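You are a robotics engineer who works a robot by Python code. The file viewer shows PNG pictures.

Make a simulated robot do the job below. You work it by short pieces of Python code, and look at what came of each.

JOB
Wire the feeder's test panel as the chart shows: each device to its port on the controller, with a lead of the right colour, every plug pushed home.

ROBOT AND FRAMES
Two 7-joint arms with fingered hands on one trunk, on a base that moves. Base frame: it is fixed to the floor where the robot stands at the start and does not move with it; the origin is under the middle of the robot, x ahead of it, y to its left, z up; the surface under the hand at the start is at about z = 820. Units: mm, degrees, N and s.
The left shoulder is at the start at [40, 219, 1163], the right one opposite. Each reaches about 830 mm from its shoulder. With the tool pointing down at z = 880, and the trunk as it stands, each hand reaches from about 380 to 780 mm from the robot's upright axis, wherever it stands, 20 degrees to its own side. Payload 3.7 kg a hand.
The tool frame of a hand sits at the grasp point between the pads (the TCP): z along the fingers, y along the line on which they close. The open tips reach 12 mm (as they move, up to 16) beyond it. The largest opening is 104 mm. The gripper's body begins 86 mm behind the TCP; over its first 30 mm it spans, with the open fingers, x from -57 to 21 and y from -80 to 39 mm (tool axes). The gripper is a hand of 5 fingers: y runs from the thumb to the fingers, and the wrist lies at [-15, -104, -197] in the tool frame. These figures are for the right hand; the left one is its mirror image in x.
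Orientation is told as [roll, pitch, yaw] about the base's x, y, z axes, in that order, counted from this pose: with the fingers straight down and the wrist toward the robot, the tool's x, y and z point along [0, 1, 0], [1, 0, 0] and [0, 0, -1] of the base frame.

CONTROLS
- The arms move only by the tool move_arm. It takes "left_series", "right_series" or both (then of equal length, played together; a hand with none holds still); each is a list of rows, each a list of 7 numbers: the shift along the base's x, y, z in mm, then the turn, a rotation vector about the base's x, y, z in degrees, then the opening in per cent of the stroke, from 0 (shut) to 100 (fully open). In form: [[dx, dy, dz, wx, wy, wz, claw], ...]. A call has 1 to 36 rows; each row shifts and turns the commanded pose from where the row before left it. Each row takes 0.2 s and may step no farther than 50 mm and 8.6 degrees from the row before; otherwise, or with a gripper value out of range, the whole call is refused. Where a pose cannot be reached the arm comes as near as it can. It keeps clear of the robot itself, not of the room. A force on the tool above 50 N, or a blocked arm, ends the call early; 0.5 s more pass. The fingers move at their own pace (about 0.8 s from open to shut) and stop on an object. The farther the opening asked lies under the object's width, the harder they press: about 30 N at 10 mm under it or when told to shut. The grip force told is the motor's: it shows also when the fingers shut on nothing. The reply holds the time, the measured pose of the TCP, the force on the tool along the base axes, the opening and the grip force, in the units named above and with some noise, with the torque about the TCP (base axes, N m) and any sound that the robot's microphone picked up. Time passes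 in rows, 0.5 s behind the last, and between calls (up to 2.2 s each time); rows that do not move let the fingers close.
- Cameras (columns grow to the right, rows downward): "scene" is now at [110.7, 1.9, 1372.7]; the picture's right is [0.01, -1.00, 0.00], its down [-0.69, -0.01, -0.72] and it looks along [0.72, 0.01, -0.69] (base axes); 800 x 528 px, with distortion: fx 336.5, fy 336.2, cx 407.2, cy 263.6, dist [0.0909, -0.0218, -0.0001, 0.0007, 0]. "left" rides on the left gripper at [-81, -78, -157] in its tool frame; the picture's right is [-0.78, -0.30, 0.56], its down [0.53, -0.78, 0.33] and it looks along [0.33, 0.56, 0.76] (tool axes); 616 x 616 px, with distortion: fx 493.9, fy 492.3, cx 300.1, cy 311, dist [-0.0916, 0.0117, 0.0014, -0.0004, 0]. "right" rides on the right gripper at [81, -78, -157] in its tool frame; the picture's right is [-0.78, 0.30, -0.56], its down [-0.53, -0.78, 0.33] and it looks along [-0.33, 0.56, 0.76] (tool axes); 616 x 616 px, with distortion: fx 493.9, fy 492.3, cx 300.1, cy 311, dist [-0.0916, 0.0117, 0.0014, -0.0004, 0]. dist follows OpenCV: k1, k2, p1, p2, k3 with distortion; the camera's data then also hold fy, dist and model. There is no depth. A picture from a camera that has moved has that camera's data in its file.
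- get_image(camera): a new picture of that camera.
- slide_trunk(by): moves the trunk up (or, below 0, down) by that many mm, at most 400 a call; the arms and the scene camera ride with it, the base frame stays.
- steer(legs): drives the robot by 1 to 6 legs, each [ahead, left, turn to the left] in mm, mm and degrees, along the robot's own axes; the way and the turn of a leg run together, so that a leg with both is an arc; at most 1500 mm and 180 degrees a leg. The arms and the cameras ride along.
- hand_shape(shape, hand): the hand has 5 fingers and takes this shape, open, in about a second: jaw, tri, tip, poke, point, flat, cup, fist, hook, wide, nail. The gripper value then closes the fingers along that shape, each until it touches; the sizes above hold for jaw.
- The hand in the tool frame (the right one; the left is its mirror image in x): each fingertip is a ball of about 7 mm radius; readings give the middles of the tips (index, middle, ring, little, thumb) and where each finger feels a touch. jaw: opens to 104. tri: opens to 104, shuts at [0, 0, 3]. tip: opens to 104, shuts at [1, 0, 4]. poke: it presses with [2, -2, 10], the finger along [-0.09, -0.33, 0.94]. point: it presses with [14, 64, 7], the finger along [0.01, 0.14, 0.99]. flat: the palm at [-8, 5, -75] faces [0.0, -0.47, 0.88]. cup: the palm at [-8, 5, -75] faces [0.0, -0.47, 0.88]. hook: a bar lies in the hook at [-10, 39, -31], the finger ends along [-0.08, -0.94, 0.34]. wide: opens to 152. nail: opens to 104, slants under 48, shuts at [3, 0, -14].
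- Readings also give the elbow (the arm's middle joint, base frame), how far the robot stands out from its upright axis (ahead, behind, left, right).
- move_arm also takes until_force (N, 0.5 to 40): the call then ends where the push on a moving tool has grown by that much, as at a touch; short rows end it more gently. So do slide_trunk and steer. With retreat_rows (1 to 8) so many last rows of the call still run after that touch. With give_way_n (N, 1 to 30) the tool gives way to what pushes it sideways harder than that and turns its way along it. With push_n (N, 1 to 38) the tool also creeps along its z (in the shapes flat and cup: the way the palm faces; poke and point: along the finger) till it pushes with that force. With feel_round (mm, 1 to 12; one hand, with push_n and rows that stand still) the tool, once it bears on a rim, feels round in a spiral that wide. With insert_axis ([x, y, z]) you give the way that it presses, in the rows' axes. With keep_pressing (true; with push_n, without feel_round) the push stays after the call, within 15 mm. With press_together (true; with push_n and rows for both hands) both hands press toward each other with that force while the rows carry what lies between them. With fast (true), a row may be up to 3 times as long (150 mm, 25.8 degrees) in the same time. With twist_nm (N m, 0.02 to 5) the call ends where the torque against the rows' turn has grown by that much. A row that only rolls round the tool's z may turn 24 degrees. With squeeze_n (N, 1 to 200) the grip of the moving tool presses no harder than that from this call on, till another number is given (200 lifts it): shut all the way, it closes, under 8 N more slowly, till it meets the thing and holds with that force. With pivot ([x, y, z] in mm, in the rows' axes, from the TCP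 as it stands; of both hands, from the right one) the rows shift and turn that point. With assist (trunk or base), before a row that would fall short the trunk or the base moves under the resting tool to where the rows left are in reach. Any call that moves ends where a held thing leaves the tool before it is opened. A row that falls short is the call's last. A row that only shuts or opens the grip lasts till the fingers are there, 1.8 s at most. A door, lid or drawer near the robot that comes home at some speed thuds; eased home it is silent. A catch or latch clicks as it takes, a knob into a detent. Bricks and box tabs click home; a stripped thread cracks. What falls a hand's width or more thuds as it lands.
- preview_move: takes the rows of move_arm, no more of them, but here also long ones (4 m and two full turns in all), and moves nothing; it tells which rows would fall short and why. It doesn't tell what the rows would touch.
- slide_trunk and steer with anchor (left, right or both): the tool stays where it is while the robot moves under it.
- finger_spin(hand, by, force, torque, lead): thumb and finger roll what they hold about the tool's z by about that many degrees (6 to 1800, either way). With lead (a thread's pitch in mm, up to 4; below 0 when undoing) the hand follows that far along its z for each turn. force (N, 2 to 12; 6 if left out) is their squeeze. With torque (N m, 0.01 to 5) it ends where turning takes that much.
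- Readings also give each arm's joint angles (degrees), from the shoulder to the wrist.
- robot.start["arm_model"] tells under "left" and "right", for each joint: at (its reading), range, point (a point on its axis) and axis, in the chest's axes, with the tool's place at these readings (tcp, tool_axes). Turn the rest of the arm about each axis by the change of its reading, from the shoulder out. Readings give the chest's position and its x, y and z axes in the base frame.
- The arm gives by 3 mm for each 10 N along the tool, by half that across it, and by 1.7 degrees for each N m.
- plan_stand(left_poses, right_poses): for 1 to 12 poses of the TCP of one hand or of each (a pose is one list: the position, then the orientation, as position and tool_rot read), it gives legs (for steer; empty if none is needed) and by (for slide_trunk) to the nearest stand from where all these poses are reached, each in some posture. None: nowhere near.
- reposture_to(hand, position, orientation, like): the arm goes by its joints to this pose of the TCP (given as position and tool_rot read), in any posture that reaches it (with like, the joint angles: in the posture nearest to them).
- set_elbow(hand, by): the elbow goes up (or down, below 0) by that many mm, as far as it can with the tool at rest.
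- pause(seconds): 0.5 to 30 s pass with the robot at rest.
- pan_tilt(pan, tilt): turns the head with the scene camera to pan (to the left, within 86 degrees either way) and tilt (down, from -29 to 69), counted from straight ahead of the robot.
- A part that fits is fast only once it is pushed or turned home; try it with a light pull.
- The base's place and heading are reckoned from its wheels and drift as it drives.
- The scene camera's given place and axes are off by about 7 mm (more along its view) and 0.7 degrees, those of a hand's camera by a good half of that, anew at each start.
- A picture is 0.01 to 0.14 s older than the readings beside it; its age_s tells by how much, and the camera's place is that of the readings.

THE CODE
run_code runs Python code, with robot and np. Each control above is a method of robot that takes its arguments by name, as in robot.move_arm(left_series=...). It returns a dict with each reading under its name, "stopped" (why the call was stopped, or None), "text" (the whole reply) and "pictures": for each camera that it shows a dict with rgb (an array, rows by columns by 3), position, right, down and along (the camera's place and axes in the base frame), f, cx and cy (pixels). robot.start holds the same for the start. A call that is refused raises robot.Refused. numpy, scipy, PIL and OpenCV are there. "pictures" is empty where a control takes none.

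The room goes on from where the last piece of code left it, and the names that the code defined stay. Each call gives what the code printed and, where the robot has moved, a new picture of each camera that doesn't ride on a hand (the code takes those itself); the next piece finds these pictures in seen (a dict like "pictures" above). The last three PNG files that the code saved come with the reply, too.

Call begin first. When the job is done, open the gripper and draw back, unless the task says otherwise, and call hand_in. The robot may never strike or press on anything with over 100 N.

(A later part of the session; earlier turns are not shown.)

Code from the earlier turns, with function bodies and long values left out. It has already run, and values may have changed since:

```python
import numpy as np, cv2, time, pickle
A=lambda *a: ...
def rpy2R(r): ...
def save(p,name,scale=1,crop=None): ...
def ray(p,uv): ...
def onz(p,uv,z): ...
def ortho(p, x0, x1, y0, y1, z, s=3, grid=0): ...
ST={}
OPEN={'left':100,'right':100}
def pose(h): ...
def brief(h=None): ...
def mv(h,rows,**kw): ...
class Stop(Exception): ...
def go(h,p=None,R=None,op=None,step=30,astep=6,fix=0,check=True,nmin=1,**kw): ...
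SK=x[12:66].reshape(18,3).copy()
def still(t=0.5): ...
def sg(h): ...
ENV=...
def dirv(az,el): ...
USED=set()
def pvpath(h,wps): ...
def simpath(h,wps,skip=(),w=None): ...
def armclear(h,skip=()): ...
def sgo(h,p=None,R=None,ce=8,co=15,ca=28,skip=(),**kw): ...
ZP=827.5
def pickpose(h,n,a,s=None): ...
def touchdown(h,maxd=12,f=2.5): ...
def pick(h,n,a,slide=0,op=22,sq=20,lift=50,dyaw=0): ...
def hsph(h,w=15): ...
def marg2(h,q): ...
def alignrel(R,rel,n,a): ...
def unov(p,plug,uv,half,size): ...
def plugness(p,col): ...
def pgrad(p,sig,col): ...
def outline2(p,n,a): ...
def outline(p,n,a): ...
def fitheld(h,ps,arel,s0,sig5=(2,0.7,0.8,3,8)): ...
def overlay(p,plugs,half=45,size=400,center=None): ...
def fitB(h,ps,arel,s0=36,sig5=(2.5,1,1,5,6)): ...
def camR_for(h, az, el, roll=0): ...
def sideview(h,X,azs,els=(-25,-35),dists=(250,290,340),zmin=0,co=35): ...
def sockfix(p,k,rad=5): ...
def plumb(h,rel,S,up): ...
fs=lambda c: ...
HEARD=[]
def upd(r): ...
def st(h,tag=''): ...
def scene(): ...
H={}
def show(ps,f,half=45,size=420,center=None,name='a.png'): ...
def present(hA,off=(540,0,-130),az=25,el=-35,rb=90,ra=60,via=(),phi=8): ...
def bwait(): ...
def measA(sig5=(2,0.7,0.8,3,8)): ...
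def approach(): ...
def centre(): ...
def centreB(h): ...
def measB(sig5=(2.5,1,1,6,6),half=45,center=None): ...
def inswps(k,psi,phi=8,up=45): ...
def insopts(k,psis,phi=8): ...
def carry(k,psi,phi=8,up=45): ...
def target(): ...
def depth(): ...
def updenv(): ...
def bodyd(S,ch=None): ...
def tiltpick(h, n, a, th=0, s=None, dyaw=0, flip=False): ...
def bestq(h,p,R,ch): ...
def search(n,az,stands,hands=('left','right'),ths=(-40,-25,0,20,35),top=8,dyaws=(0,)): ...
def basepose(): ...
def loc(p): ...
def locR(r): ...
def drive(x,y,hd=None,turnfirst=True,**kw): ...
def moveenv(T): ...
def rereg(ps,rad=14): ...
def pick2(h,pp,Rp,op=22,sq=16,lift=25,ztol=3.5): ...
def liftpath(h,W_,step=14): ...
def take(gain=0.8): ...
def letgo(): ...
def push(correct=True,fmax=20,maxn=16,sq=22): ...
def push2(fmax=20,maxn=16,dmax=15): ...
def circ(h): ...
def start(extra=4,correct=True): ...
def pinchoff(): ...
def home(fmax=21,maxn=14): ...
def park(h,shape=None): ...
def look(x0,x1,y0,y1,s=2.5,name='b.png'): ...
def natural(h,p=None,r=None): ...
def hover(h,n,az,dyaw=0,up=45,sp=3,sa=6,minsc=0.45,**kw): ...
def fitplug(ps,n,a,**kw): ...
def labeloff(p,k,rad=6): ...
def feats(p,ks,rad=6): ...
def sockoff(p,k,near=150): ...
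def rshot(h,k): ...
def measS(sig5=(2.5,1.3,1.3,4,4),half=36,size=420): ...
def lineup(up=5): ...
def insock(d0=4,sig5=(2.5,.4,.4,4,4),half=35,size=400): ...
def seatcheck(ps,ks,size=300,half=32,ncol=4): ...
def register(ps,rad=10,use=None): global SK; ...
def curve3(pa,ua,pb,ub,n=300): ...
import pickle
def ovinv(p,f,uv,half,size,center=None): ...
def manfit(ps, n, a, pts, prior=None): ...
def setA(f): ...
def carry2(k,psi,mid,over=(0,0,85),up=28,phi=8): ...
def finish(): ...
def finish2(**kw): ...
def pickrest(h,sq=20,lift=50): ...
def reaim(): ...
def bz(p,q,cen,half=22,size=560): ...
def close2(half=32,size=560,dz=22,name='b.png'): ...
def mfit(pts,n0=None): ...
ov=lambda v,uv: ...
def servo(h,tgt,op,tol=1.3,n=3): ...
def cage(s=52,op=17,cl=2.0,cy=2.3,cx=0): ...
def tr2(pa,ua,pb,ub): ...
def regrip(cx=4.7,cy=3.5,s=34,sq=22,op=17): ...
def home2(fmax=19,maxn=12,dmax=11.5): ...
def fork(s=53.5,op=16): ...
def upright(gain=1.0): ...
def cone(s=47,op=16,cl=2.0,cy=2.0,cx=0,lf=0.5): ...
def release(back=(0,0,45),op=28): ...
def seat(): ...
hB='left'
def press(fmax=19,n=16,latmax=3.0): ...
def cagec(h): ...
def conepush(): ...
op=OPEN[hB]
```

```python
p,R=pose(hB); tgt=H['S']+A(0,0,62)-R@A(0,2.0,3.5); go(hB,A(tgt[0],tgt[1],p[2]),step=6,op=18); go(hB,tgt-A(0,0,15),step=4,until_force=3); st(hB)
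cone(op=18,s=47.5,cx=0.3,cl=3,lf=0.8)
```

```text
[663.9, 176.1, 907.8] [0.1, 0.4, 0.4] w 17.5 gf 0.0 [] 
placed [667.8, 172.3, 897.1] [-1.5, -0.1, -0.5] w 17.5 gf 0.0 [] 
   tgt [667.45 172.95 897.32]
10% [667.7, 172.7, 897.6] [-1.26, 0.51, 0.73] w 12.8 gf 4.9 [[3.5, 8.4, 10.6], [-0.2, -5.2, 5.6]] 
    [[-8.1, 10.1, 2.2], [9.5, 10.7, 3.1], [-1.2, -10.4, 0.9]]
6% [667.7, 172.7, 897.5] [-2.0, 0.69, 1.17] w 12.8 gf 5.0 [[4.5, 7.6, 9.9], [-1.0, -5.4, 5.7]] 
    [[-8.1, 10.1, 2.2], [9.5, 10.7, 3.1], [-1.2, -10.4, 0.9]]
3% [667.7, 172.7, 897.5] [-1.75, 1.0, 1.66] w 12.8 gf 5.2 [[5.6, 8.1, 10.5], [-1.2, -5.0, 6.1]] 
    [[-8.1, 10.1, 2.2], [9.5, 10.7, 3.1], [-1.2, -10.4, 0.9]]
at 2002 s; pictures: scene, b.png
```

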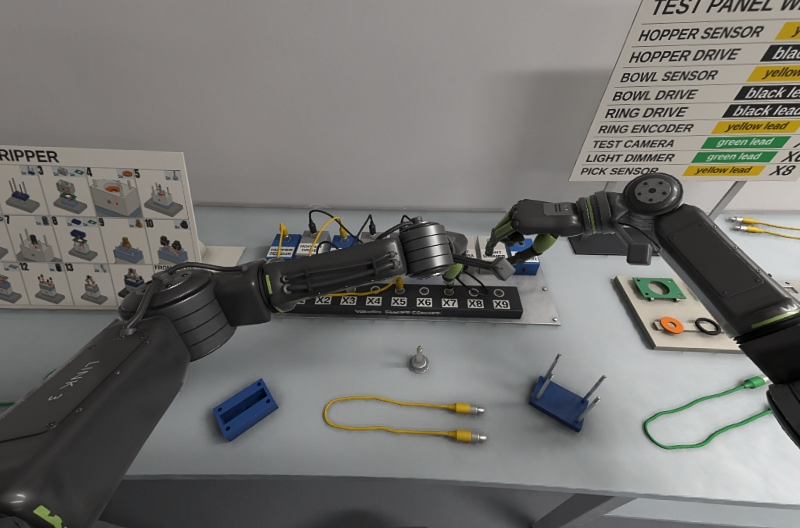

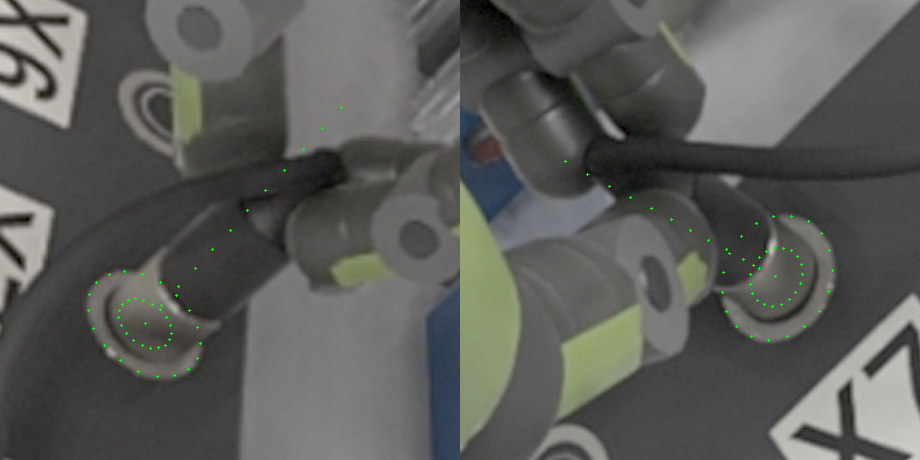

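```python
op=OPEN[hB]; mv(hB,[[-0.7,0.55,0.5,0,0,0,op]]*4+[[0,0,0,0,0,0,op]]*3); st(hB); print(A(ST[hB+'_fingertips'])[[0,1,4]].tolist())
press(fmax=16.5,n=12,latmax=3); close2(half=30,dz=18,size=460)
```

```text
[665.1, 173.8, 898.9] [0.35, 0.85, 1.65] w 6.8 gf 13.0 [[-3.4, 5.1, 2.7], [4.6, 7.2, 11.2], [-0.1, -2.0, 3.7]] 
[[-7.9, 7.9, 2.7], [9.6, 10.1, 3.9], [-1.5, -5.2, 1.1]]
899.1:[0.0, 0.9, 4.8] 898.7:[-0.0, 0.8, 6.6] 898.4:[-0.8, 1.0, 8.5] 898.0:[-1.2, 1.2, 11.4] 898.5:[-1.6, 2.2, 14.7] 898.1:[-0.7, 2.0, 16.0] 898.0:[-2.8, 2.2, 19.2]
 [664.8, 175.7, 898.0] [-2.75, 2.19, 19.25] w 3.4 gf 2.7 [[-4.6, 4.6, 6.0], [6.5, 7.0, 10.3], [-0.2, -5.1, 8.6]] 
no snap
at 2013 s; pictures: scene, b.png
```

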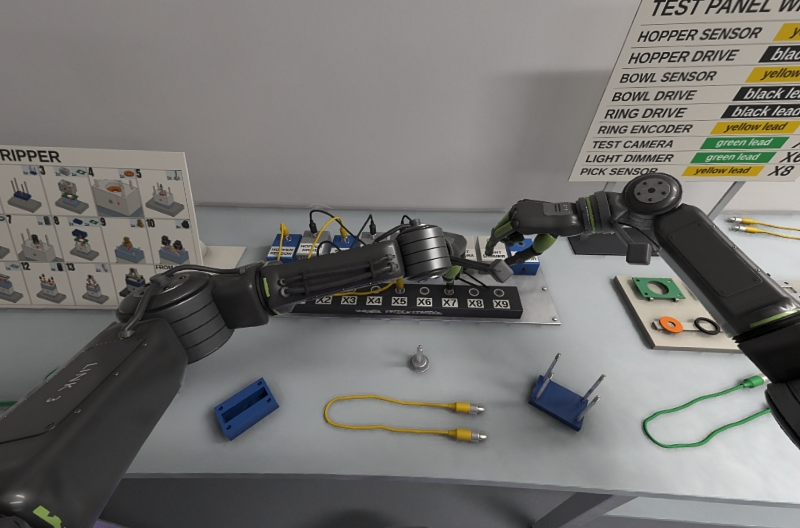

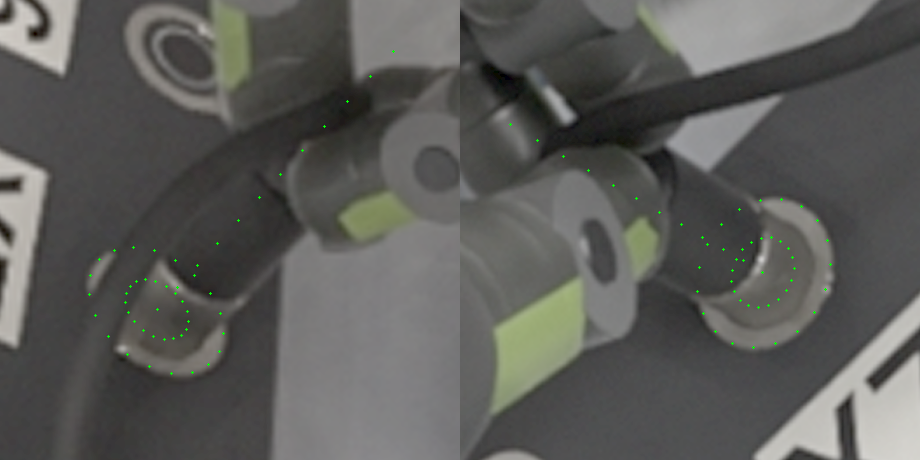

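```python
release(back=(-5,12,45))
p,R=pose('left'); sgo('left',p+A(-10,0,80),step=12,ce=-5)
p,R=pose('right'); sgo('right',p+A(-20,-20,70),step=12)
park('right','tip'); park('left')
pickle.dump(dict(SK=SK,USED=USED,ENV=ENV),open('state2.pkl','wb'))
sc=scene(); save(cv2.resize(sc['rgb'][190:340,230:570],None,fx=3.5,fy=3.5,interpolation=cv2.INTER_CUBIC),'b.png')
```

```text
away [658.7, 188.5, 940.5] [0.4, 0.4, 0.8] w 28.8 gf 0.0 [] 
in socket: depth 8.9 axis [ 0.01  0.05 -1.  ] 0.53 8 10
at 2030 s; pictures: scene, a.png, b.png
```

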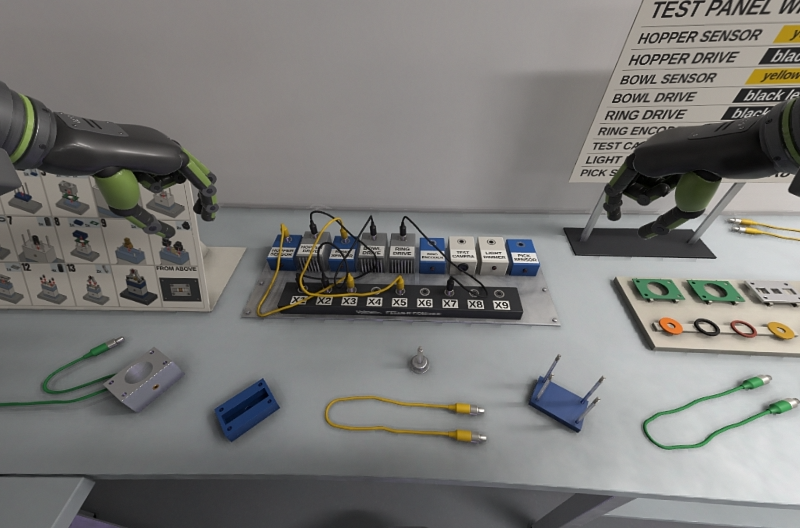

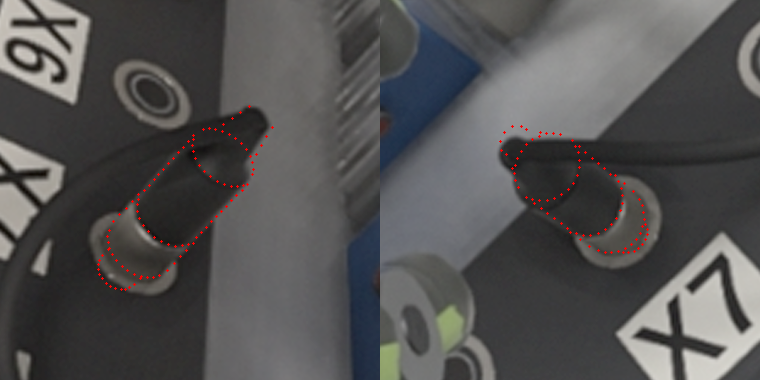

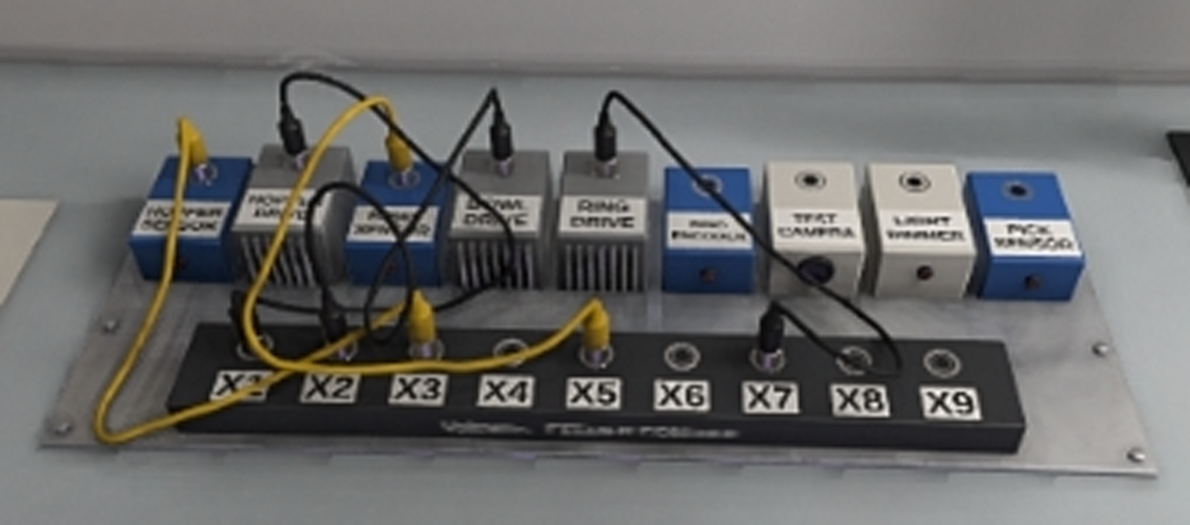

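```python
COL='yellow'; drive(5,270,-2); sc=look(360,600,60,440,2.5); rereg([sc])
```

```text
base [3.6, 271.8, -1.5] None
reg 12 [ 1.27 -0.64 -0.09] res 0.15 0.44
at 2032 s; pictures: scene, b.png
```

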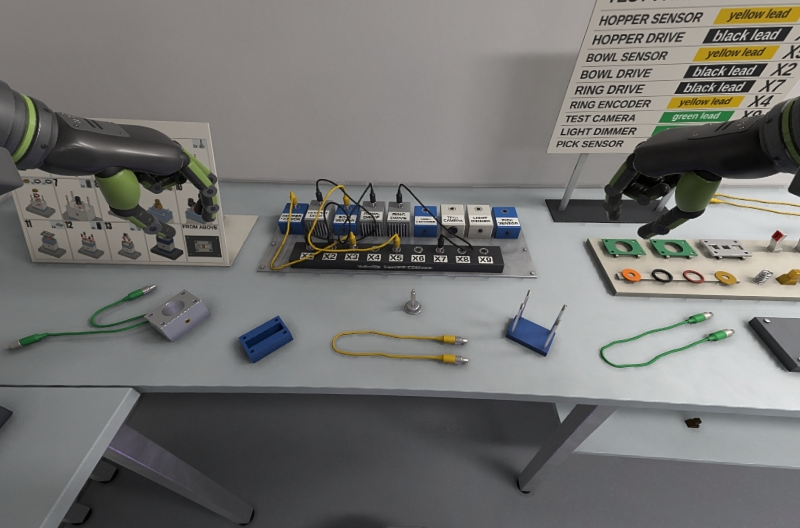

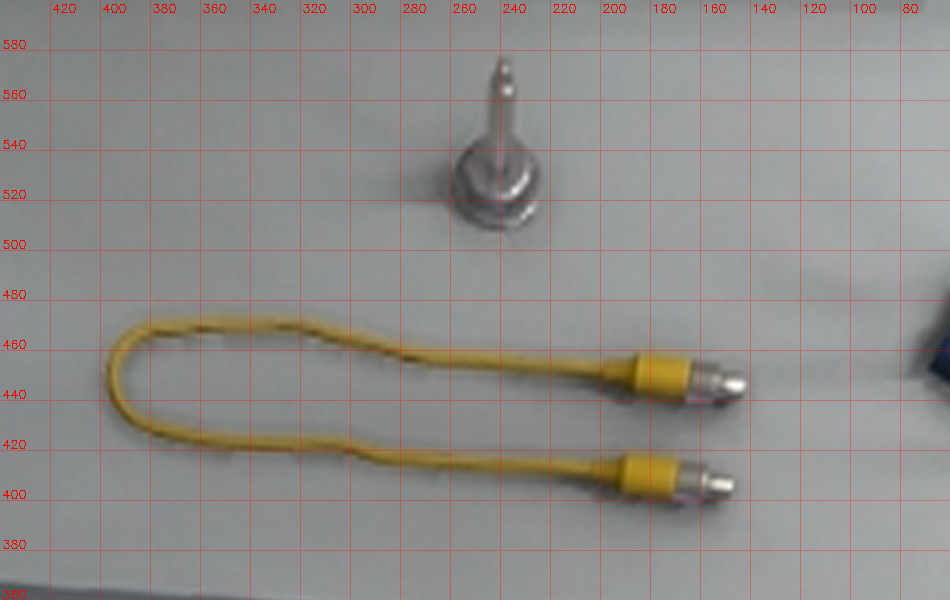

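```python
pp,Rp=pickpose('right',A(446,141,ZP),dirv(-95,0)); w=[(pp+A(0,0,160),Rp),(pp+A(0,0,45),Rp),(pp,Rp)]; print(simpath('right',w,skip=('table',),w=23),pvpath('right',w))
sgo('right',*w[0]); PL=hover('right',(446,141),-95); print(armclear('right'))
```

```text
((np.float64(28.42133403530387), 'posts'), (np.float64(98.17565848454788), 'posts'), np.float64(211.84257409173483)) ok
plug [445.6  142.03 827.5 ] [-96.9   0. ] 0.68
(np.float64(128.11086627097447), 'posts')
at 2037 s; pictures: scene, h.png
```

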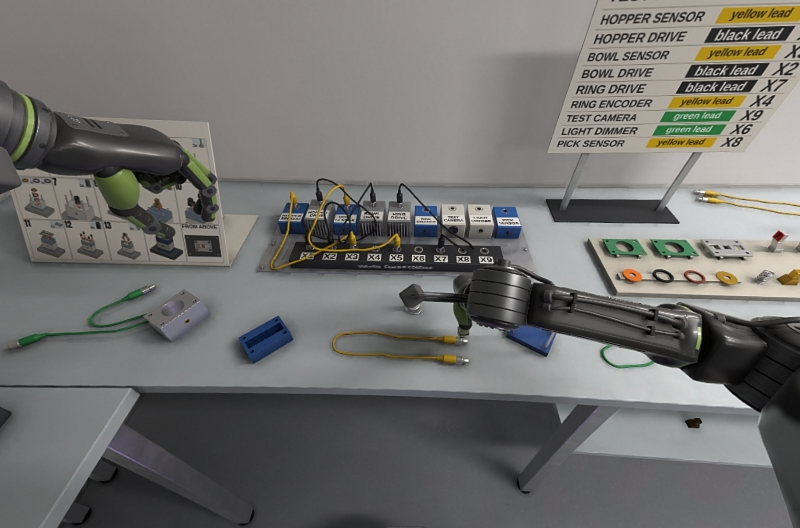

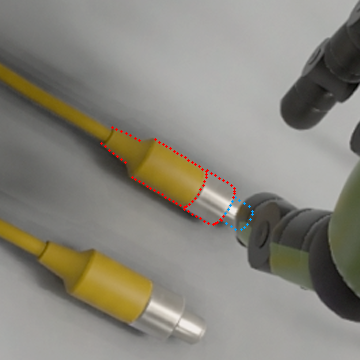

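```python
pick('right',*PL,sq=20)
W=[(A(450,170,970),rpy2R([0,-8,0])),(A(455,165,1100),rpy2R([0,-28,15])),(A(465,150,1250),rpy2R([0,-45,28])),(A(475,140,1430),rpy2R([0,-58,28]))]
r=pvpath('right',W); print(r)
if r=='ok': liftpath('right',W,step=12); still(1); brief('right')
```

```text
touch True 832.3 [[2.7, 19.6, 12.5], None, None, None, None]
right p [449.2, 158.2, 832.3] rot [0.1, 0.6, -6.8] F [-0.3, -0.3, 0.4] w 9.2 gf 20.1 q [58, 36, -80, 118, 26, -88, 83] stop None
[[1.2, 7.8, 3.7], None, None, None, [-0.3, -7.1, 3.3]]
right p [449.2, 158.1, 882.6] rot [0.1, 0.5, -6.8] F [0.4, 0.4, -0.2] w 9.3 gf 20.3 q [62, 36, -76, 122, 32, -94, 82] stop None
[[1.0, 7.2, 3.9], None, None, None, [0.9, -7.8, 2.5]]
ok
ok ((np.float64(48.54486166171759), 'posts'), (np.float64(141.08579960208237), 'posts'), np.float64(224.94777059559362))
 [449.1, 170.2, 968.6] [-0.1, -0.3, 0.0] w 9.3 gf 20.2 [[1.2, 7.7, 4.4], [1.2, -6.8, 2.9]] 
 [456.3, 164.5, 1098.4] [-0.5, -0.1, -1.0] w 9.3 gf 20.1 [[1.6, 6.4, 3.9], [0.7, -5.8, 2.7]] 
 [464.4, 149.4, 1252.4] [0.7, 0.3, 0.3] w 9.3 gf 20.4 [[0.9, 7.2, 4.1], [1.4, -6.8, 2.7]] 
 [473.5, 141.9, 1429.1] [0.3, 0.2, -0.4] w 9.3 gf 19.5 [[1.4, 6.8, 4.2], [1.1, -7.3, 2.6]] 
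right p [476.0, 140.2, 1429.0] rot [0.2, -57.9, 27.9] F [-0.1, 0.2, -0.6] w 9.3 gf 19.5 q [103, 46, -43, 112, 60, -64, 42] stop None
at 2059 s; pictures: scene
```

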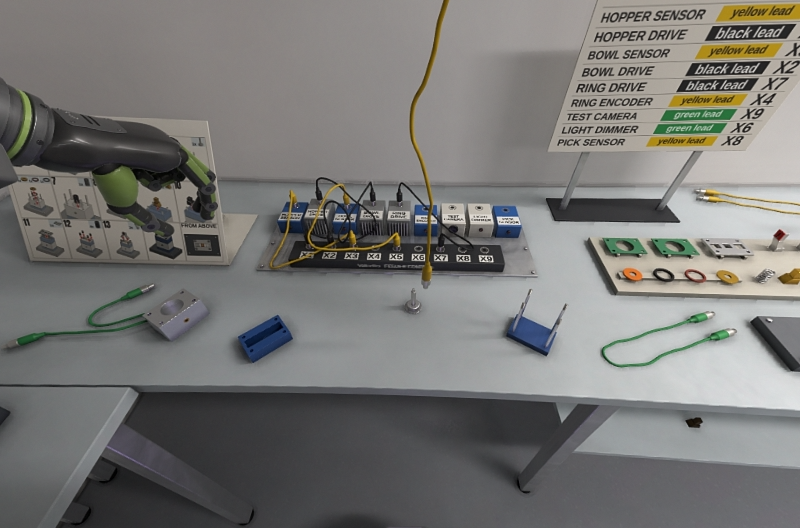

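```python
drive(131,240,-2); sc=scene(); rereg([sc]); print(SK[[5,12]])
W=[(A(590,55,1420),rpy2R([0,-56,25])),(A(590,55,1305),rpy2R([0,-50,28])),(A(590,70,1265),rpy2R([0,-45,30])),(A(605,125,1200),rpy2R([0,-35,35]))]
print(pvpath('right',W),simpath('right',W))
liftpath('right',W[:1],step=7); still(4); s1=scene(); print(onz(s1,(0,0),985) if 0 else '')
```

```text
base [132.6, 242.8, -1.6] None
reg 12 [-1.28 -0.27 -0.08] res 0.08 0.38
[[808.84 196.89 865.06]
 [677.63 322.85 854.88]]
ok ((np.float64(261.88223811656945), 'chart'), (np.float64(244.23522602834504), 'posts'), np.float64(317.0059156755318))
ok ((np.float64(308.92506783307647), 'chart'), (np.float64(271.3140905434604), 'posts'), np.float64(328.20159795165813))
 [591.0, 56.6, 1418.3] [-0.8, -0.3, -0.7] w 9.3 gf 19.9 [[1.2, 7.5, 3.8], [0.9, -7.0, 2.6]]
at 2073 s; pictures: scene
```

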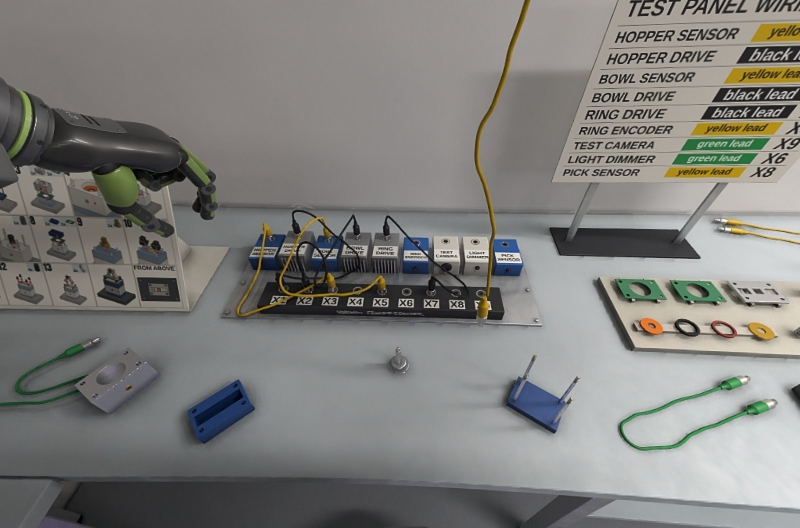

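```python
def lowplug(s,zn,col):
    m=plugness(s,col)>0.6; n,l,stt,c=cv2.connectedComponentsWithStats(m.astype(np.uint8))
    top=[i for i in range(1,n) if stt[i,1]<=1 and stt[i,3]>150]
    if not top: return None
    v,u=np.nonzero(l==top[0]); uv=(u[v>v.max()-6].mean(),v.max()-3); d=np.ravel(ray(s,uv)); return (s['position']+d*(zn+25-s['position'][2])/d[2]).round()
for i in range(4): print(lowplug(scene(),945,'yellow')); still(0.5)
liftpath('right',W[1:2],step=8); still(1); print(lowplug(scene(),830,'yellow')); liftpath('right',W[2:],step=6); still()
sc=look(440,720,0,360,2)
```

```text
[540. 111. 970.]
[542. 116. 970.]
[542. 120. 970.]
[554. 130. 970.]
ok ((np.float64(274.35516155645945), 'chart'), (np.float64(263.02732647439456), 'jig'), np.float64(328.20160689276776))
 [589.7, 54.4, 1305.7] [0.7, 0.2, 0.2] w 9.4 gf 19.8 [[1.8, 7.2, 3.4], [0.6, -7.5, 2.5]] 
None
ok ((np.float64(261.88223811656945), 'chart'), (np.float64(244.72810431626846), 'posts'), np.float64(316.7353527965947))
 [587.9, 68.1, 1265.4] [-0.1, -1.1, 0.0] w 9.4 gf 19.9 [[1.3, 7.5, 3.3], [0.7, -7.3, 3.9]] 
 [604.4, 126.0, 1200.7] [0.8, 0.3, 0.3] w 8.8 gf 19.9 [[1.8, 6.4, 4.4], [1.1, -7.2, 3.7]]
at 2094 s; pictures: scene, b.png
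```

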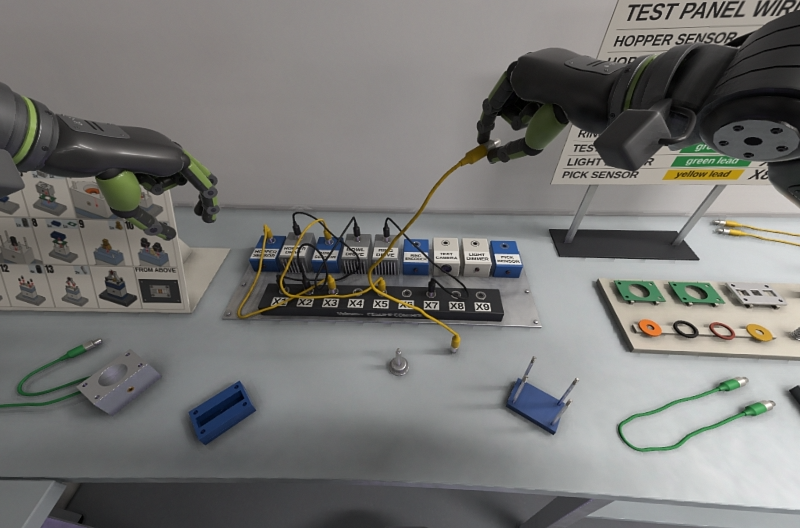

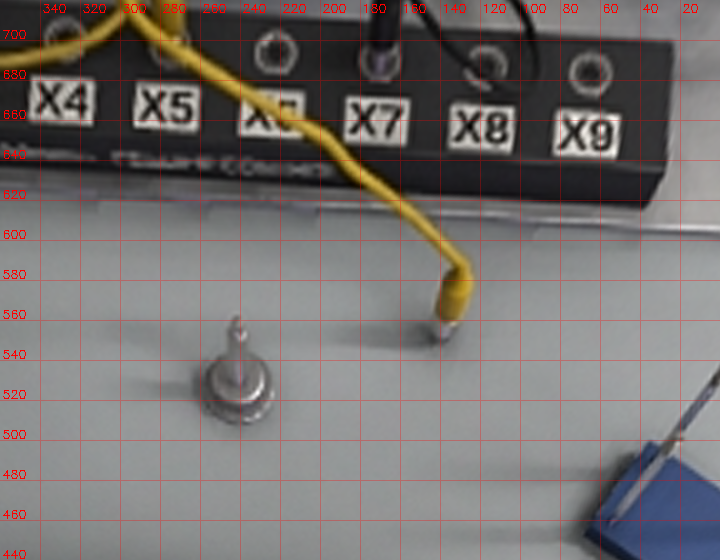

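```python
present('right'); approach()
```

```text
inA [-14.98   0.64   0.46] [-0.97  0.07 -0.23] 0.56 off [ 1.09  0.67 -0.27] inB [-63.25  -5.24  40.6 ] [0.36 0.05 0.93]
inA [-14.69   0.05   0.53] [-0.98 -0.01 -0.21] 0.53 off [ 0.59  0.31 -0.11] inB [-0.22 -0.19  2.91] [0.09 0.06 0.99]
at 2107 s; pictures: scene, a.png
```

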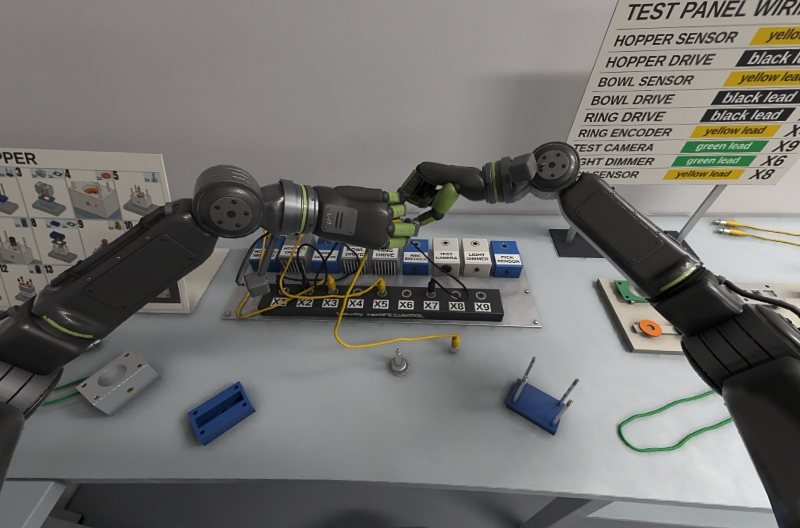

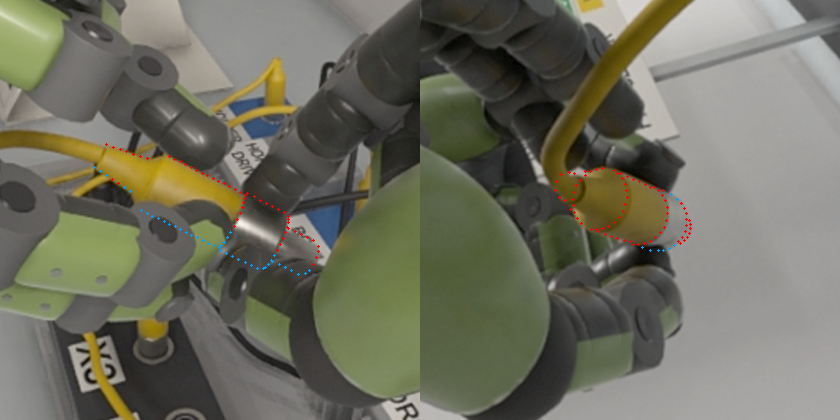

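```python
take(); p,R=pose('right'); sgo('right',p+A(-10,-70,0)); insopts(5,[0,20,40])
carry2(5,20,(720,215,1050),over=(14,0,95),up=30)
sideview('right',SK[5]+A(0,0,30),[55,40,70,25],zmin=925,dists=(290,340,400)); measS(half=60,size=500); print(armclear('right'))
```

```text
6% [640.4, 245.0, 1057.8] [-2.13, -0.28, -0.23] w 9.6 gf 11.2 [[-7.4, 8.5, 4.2], [4.2, 3.2, 4.2], [-2.2, -4.9, 2.5]] 
    [[-8.6, 12.1, 4.1], [9.4, 6.1, 2.2], [0.1, -9.8, 2.7]]
2.5% [640.4, 245.2, 1057.8] [-1.6, 0.58, 0.22] w 6.2 gf 12.6 [[-7.8, 9.0, 4.3], [-2.0, -3.4, 1.5]] 
    [[-8.8, 12.9, 5.2], [9.8, 1.3, -0.2], [0.2, -8.7, 1.8]]
Traceback (most recent call last):
  File "code287", line 1, in <module>
    take(); p,R=pose('right'); sgo('right',p+A(-10,-70,0)); insopts(5,[0,20,40])
    ~~~~^^
Stop: uneven grip
at 2111 s; pictures: scene
```

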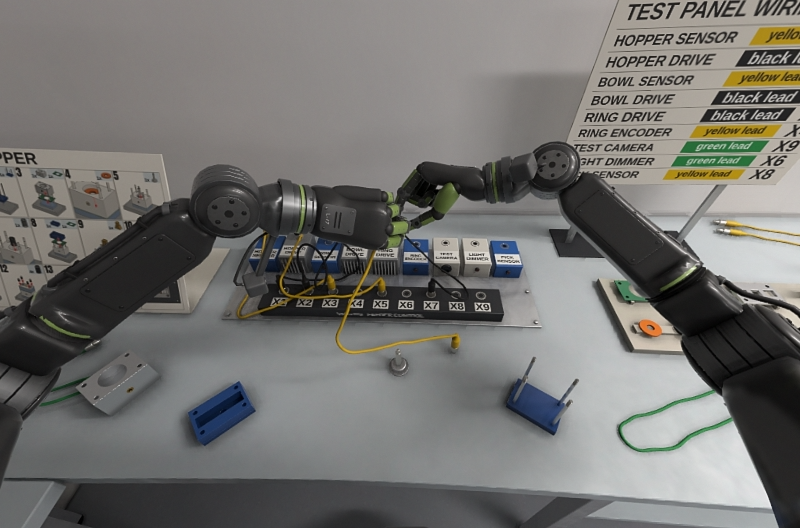

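```python
src='''
def take(gain=0.8):
    hA,hB=H['hA'],H['hB']; pB,RB=pose(hB)
    d=RB@(H['cB']-A(0.8 if hB=='right' else 0.6,0.3,3.9))*gain
    for att in range(4):
        if OPEN[hB]<15: mv(hB,[[0,0,0,0,0,0,22]]*2)
        mv(hB,[[*d,0,0,0,OPEN[hB]]])
        for o in [10,6,2.5]: mv(hB,[[0,0,0,0,0,0,o]]*2,squeeze_n=25)
        st(hB,'2.5%'); ft=A(ST[hB+'_fingertips']); print('   ',ft[[0,1,4]].tolist())
        t=ST.get(hB+'_touch'); e=ft[0,1]-ft[1,1]
        if t and t[0] and t[1] and t[4] and abs(e)<6 and ST[hB+'_gripper_force']>=5: return letgo()
        d=RB@A(np.clip(e*0.21,-2.6,2.6)*sg(hB),0,0)
    raise Stop('uneven grip')
'''
open('lib27.py','a').write(src); exec(src)
H['cB']=A(-2.4+0.6,0.3,3.9); take(gain=1.0); p,R=pose('right'); sgo('right',p+A(-10,-70,0)); insopts(5,[0,20,40])
```

```text
2.5% [640.4, 245.6, 1057.2] [0.2, 0.24, 1.23] w 8.6 gf 13.5 [[-7.1, 7.7, 3.8], [6.3, 5.6, 8.2], [-2.1, -5.4, 2.1]] 
    [[-9.6, 12.5, 3.4], [8.8, 7.6, 2.8], [-0.3, -10.2, 1.8]]
alone [640.3, 245.5, 1056.8] [-0.6, -0.2, -0.2] w 6.8 gf 12.8 [[-7.0, 9.1, 4.3], [5.2, 3.9, 7.3], [-1.2, -4.2, 3.2]] 
    [[-9.6, 12.5, 3.4], [9.0, 7.3, 2.3], [-0.4, -9.4, 2.2]]
inB [ 3.62  1.13 39.07] [ 0.12 -0.03  0.99] 0.54 off [-0.15 -0.5  -0.86]
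0 hand 5 plug4 arm 70 cab other 73 ok
20 hand 9 plug4 arm 64 cab other 100 ok
40 hand 18 plug4 arm 72 cab other 138 ok
at 2124 s; pictures: scene, a.png
```

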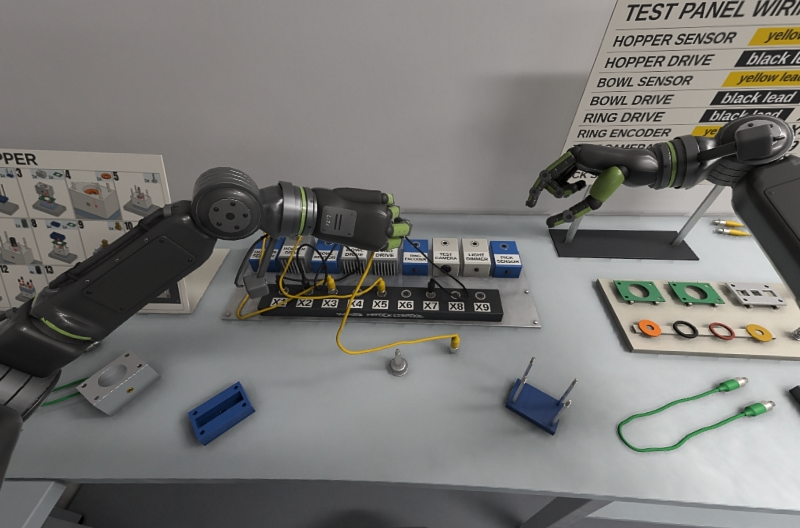

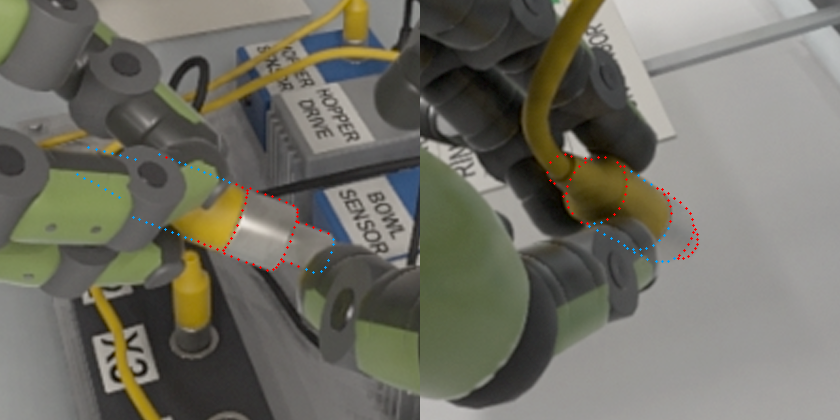

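```python
carry2(5,40,(720,215,1050),over=(14,0,95),up=30)
sideview('right',SK[5]+A(0,0,30),[55,40,70,25],zmin=925,dists=(290,340,400)); measS(half=60,size=500); print(armclear('right'))
```

```text
ok ((np.float64(39.80116825968102), 'plug4'), (np.float64(109.52901178893237), 'cab'), np.float64(139.56561455219773))
 [807.0, 200.0, 931.1] [0.1, 0.5, 0.5] w 6.7 gf 13.9 [[-7.7, 7.8, 4.4], [5.8, 4.2, 5.2], [-1.6, -4.3, 2.9]] 
view 290 40 -25 -25
reg [0.2  0.92] 4 [0.67 0.76] 5 inB [ 0.18  2.16 38.93] [ 0.06 -0.02  1.  ] 0.45 nose-sock [-3.09 -1.93 27.41] axis [-0.03 -0.04 -1.  ]
(np.float64(96.14950127791187), 'posts')
at 2137 s; pictures: scene, a.png
```

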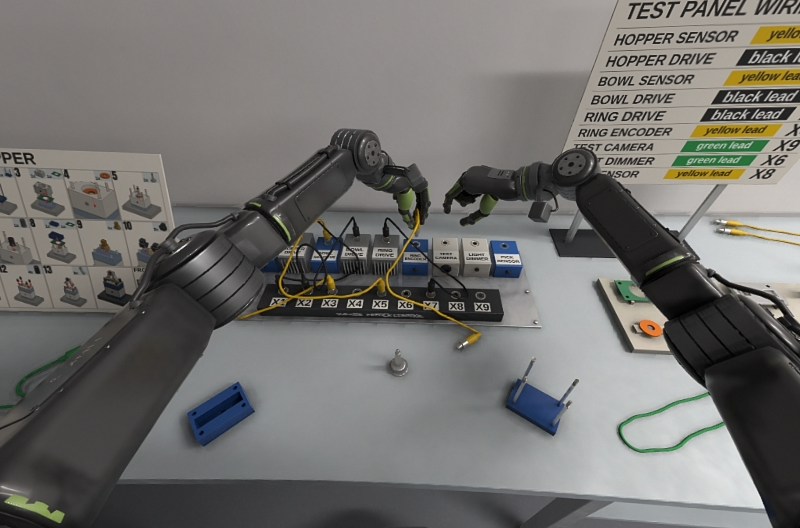

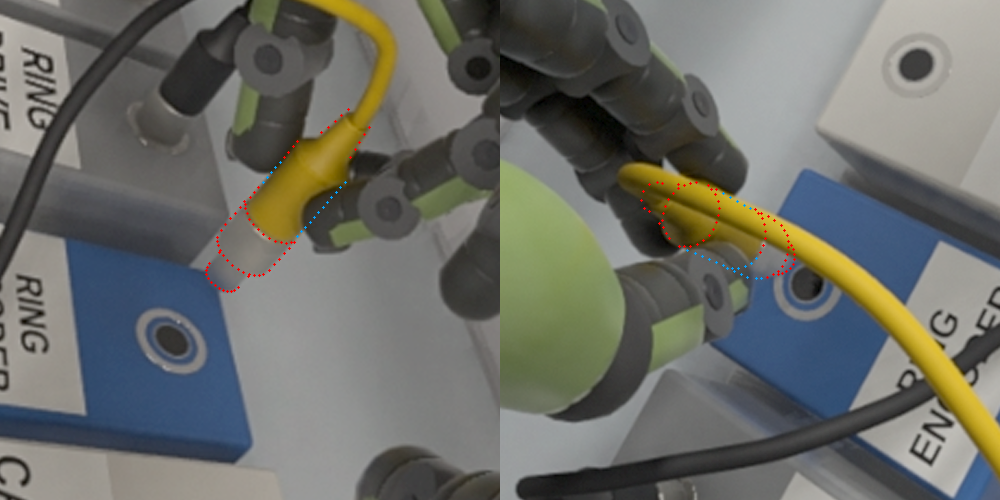

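```python
lineup()
```

```text
reg [0.07 0.75] 4 [0.8  0.04] 4 inB [-0.29  3.2  38.56] [ 0.08 -0.02  1.  ] 0.45 nose-sock [0.82 0.97 4.63] axis [ 0.01  0.01 -1.  ]
 [809.1, 202.4, 908.1] [-0.11, -0.02, 0.17] w 5.8 gf 10.2 [[-6.5, 7.9, 3.4], [3.9, 4.2, 6.0], [-2.2, -5.3, 3.7]]
at 2139 s; pictures: scene, a.png
```

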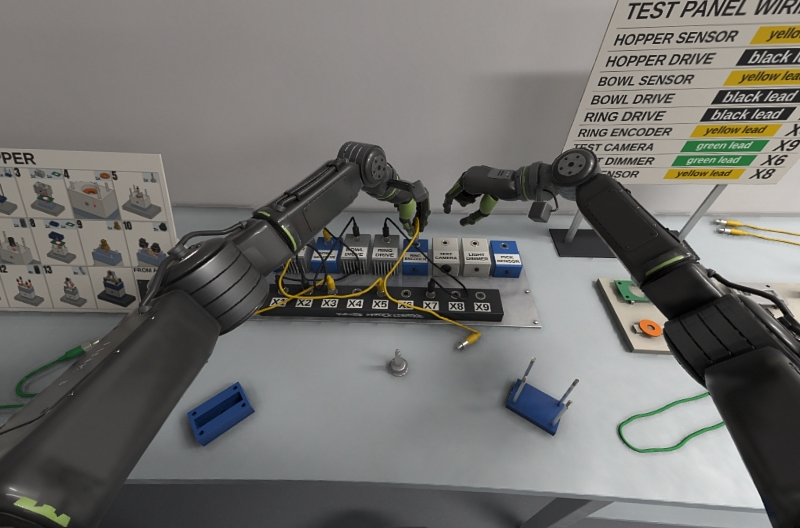

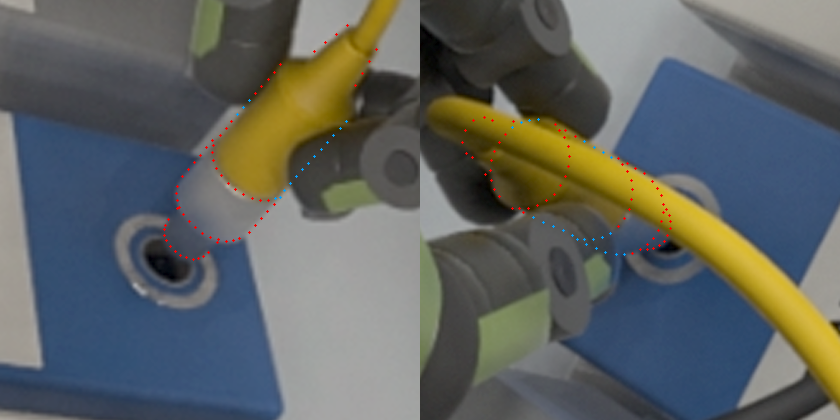

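```python
src='''
def snapped(h0): return any('snap' in str(h[1]) for h in HEARD[h0:])
def straighten(gain=0.9):
    hB=H['hB']; op=OPEN[hB]; insock(d0=max(H['d'],4),sig5=(1.5,.5,.5,5,5)); d=A(H['ax'][0],H['ax'][1],0)*47*gain
    if np.linalg.norm(d)>1.3:
        d=d*min(1,6/np.linalg.norm(d)); n=int(np.ceil(np.linalg.norm(d)/1.1)); mv(hB,[[*(d/n),0,0,0,op]]*n+[[0,0,0,0,0,0,op]]*2)
        if hB+'_mean force' not in ST: still()
        st(hB,'moved %s'%d.round(1))
def seat(s=48,cx=0.5,cl=3,reopen=True):
    hB=H['hB']; h0=len(HEARD)
    if reopen:
        F=A(ST.get(hB+'_mean force',ST[hB+'_wrist_force'])); n=int(np.clip((F[2]-2)*0.5,0,9))
        if n: mv(hB,[[0,0,1,0,0,0,OPEN[hB]]]*n)
        mv(hB,[[0,0,0,0,0,0,15]]*3); insock(d0=H['d']); H['d']=float(np.clip(H['d'],2.8,9.5)); cone(op=15,s=s,cx=cx,cl=cl)
    t=ST.get(hB+'_touch') or [None]*5
    if not((t[0] or t[1]) and t[4]): print('cage incomplete'); return False
    straighten()
    for i in range(3):
        press(fmax=13.0+i*1.5,n=12)
        if snapped(h0): break
        if A(ST.get(hB+'_mean force',ST[hB+'_wrist_force']))[2]<9: break
        straighten()
        if snapped(h0): break
    if snapped(h0) and A(ST.get(hB+'_mean force',ST[hB+'_wrist_force']))[2]<14.5: press(fmax=15,n=8)
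    close2(half=32,dz=20,size=460); return snapped(h0)
'''
open('lib27.py','a').write(src); exec(src)
start()
if H['d']>2.5 and H['ax'][2]<-0.985: ok=seat(); print(ok)
```

```text
1.5:[0.4, 0.5, 1.1] 1.6:[-0.4, 0.4, 3.5] 3.4:[-0.1, 1.1, 3.5] 5.6:[0.6, 0.1, 5.3] 6.0:[-0.2, 0.5, 6.2] 7.8:[0.2, 0.3, 8.7]
 [806.7, 199.3, 895.6] [0.24, 0.32, 8.73] w 6.3 gf 12.4 [[-6.9, 7.8, 3.8], [3.4, 4.0, 8.5], [-1.6, -5.0, 2.8]] 
in socket: depth 4.8 axis [ 0.05  0.06 -1.  ] 0.46 3 4
in socket: depth 4.9 axis [ 0.04  0.07 -1.  ] 0.49 3 4
placed [806.2, 197.6, 911.0] [-0.3, 0.1, -0.2] w 16.3 gf 0.1 [] 
   tgt [806.86 197.38 911.59]
10% [807.9, 198.8, 911.3] [-0.21, 0.06, 0.95] w 8.7 gf 3.8 [[-6.0, 7.0, 7.7], [-0.9, -6.0, 7.1]] 
    [[-9.0, 9.1, 3.8], [8.7, 9.6, 2.7], [-0.8, -8.7, 1.1]]
6% [807.9, 198.5, 911.4] [-0.25, 0.38, 2.7] w 6.8 gf 6.0 [[-6.8, 5.0, 5.7], [5.6, 3.2, 10.8], [-1.0, -2.0, 3.8]] 
    [[-9.2, 9.0, 4.1], [8.8, 6.3, 1.6], [-0.6, -7.0, 1.0]]
3% [806.7, 197.7, 912.9] [0.17, -0.37, 3.44] w 2.9 gf 5.0 [[-6.0, 6.3, 6.1], [4.8, 3.1, 9.6], [-0.9, -2.1, 4.0]] 
    [[-8.7, 8.2, 4.0], [8.8, 6.5, 3.4], [0.0, -5.6, 1.8]]
in socket: depth 4.5 axis [ 0.07  0.08 -0.99] 0.52 3 4
moved [3.  3.4 0. ] [809.5, 201.8, 912.8] [-0.57, -1.08, 4.46] w 2.1 gf 0.7 [[-7.3, 4.4, 8.2], [-1.1, -3.9, 6.3]] 
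  >> heard snap
912.4:[0.0, -0.2, 6.8] 912.3:[-0.4, -0.4, 8.9] 911.8:[-0.5, 0.2, 10.4] 908.3:[-0.7, -0.0, 8.9] 907.8:[-0.6, -0.7, 10.6] 907.0:[-1.5, -1.1, 12.8] 906.7:[-1.2, -0.4, 15.3]
 [809.6, 199.2, 906.7] [-1.24, -0.35, 15.34] w 1.6 gf 0.7 [[-7.0, 4.9, 8.0], [-1.2, -6.8, 7.2]] 
SNAP
True
at 2162 s; pictures: scene, a.png, b.png
```

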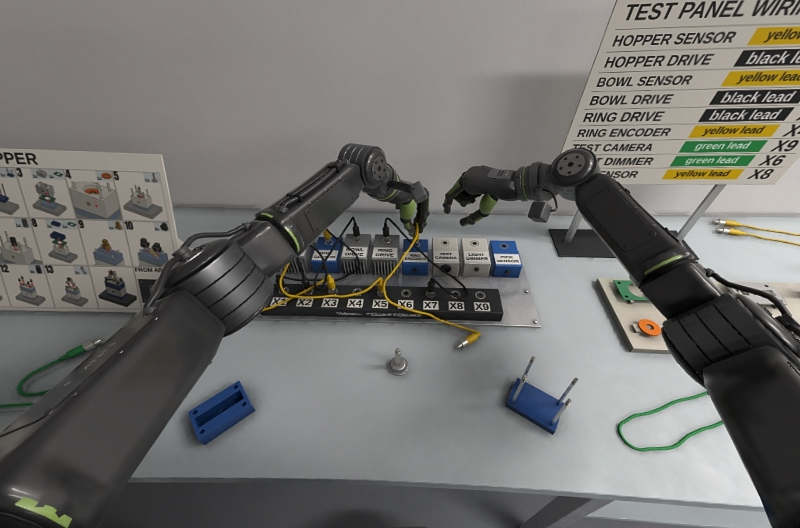

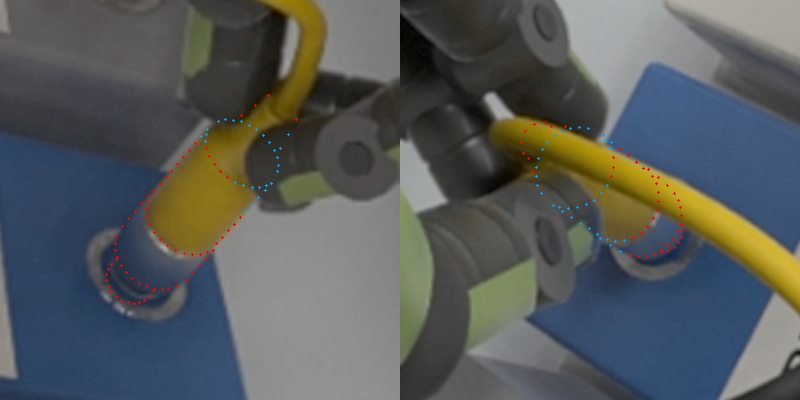

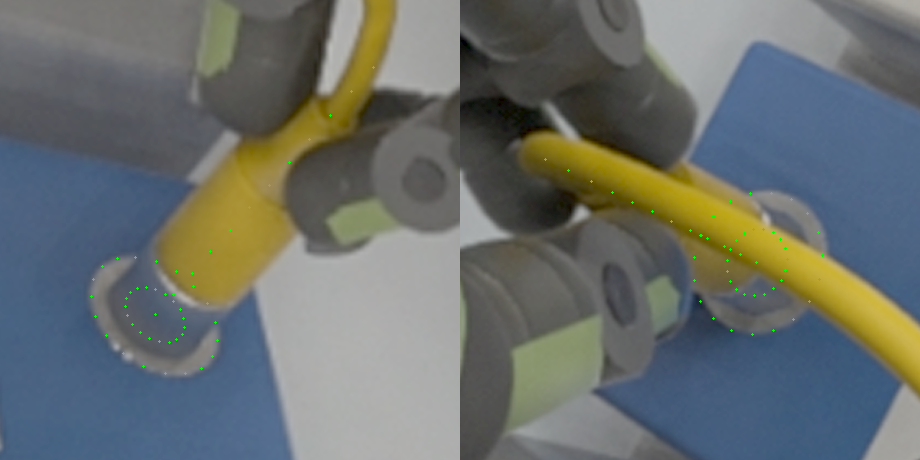

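```python
release(back=(3,8,60))
p,R=pose('left'); sgo('left',p+A(-10,10,60),step=12,ce=-5)
park('right','tip'); park('left'); sc=look(460,760,0,340,2.3)
```

```text
away [813.8, 210.1, 965.4] [0.4, -0.4, -0.2] w 27.0 gf 0.0 [] 
in socket: depth 9.1 axis [ 0.03  0.02 -1.  ] 0.59 3 3
at 2179 s; pictures: scene, a.png, b.png
```

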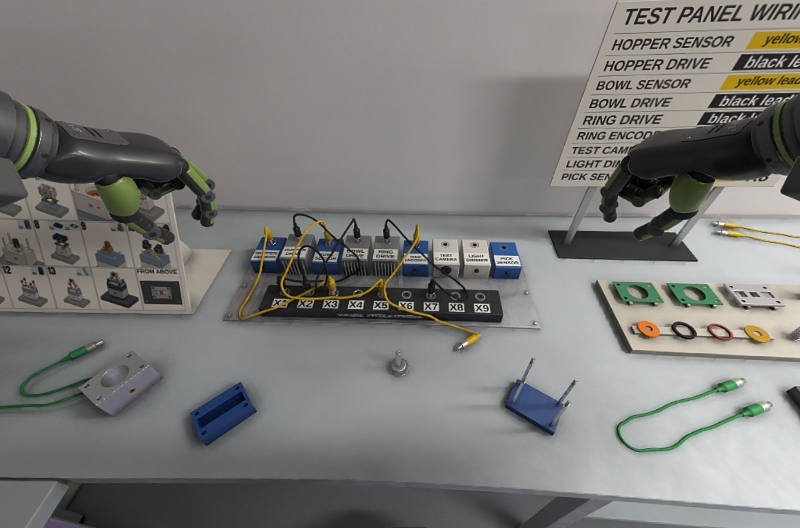

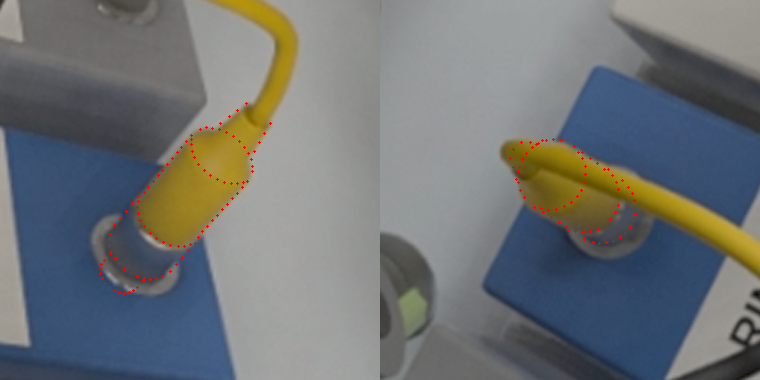

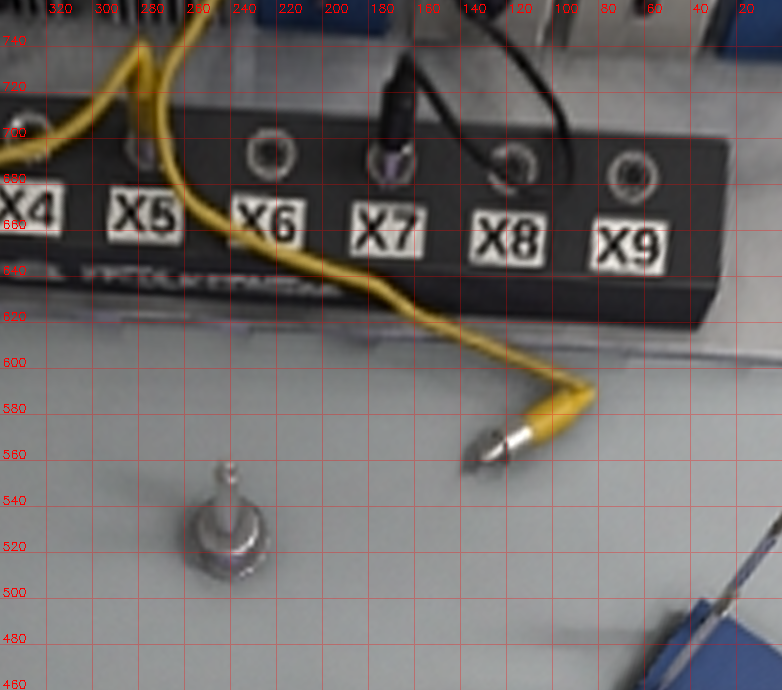

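```python
park('right','tri'); park('left','tip')
drive(125,110,-2); sc=scene(); rereg([sc])
pp,Rp=pickpose('left',A(556,139,ZP),dirv(120,0)); w=[(pp+A(0,0,160),Rp),(pp+A(0,0,45),Rp),(pp,Rp)]; print(simpath('left',w,skip=('table',),w=23),pvpath('left',w))
save(ortho(sc,480,700,40,260,ZP,3,20),'b.png')
```

```text
base [123.6, 104.4, -1.8] None
reg 13 [ 0.45  0.16 -0.13] res 0.12 0.3
((np.float64(10.914072724461242), 'posts'), (np.float64(85.64037588363001), 'posts'), np.float64(114.41464296522079)) ok
at 2189 s; pictures: scene, b.png
```

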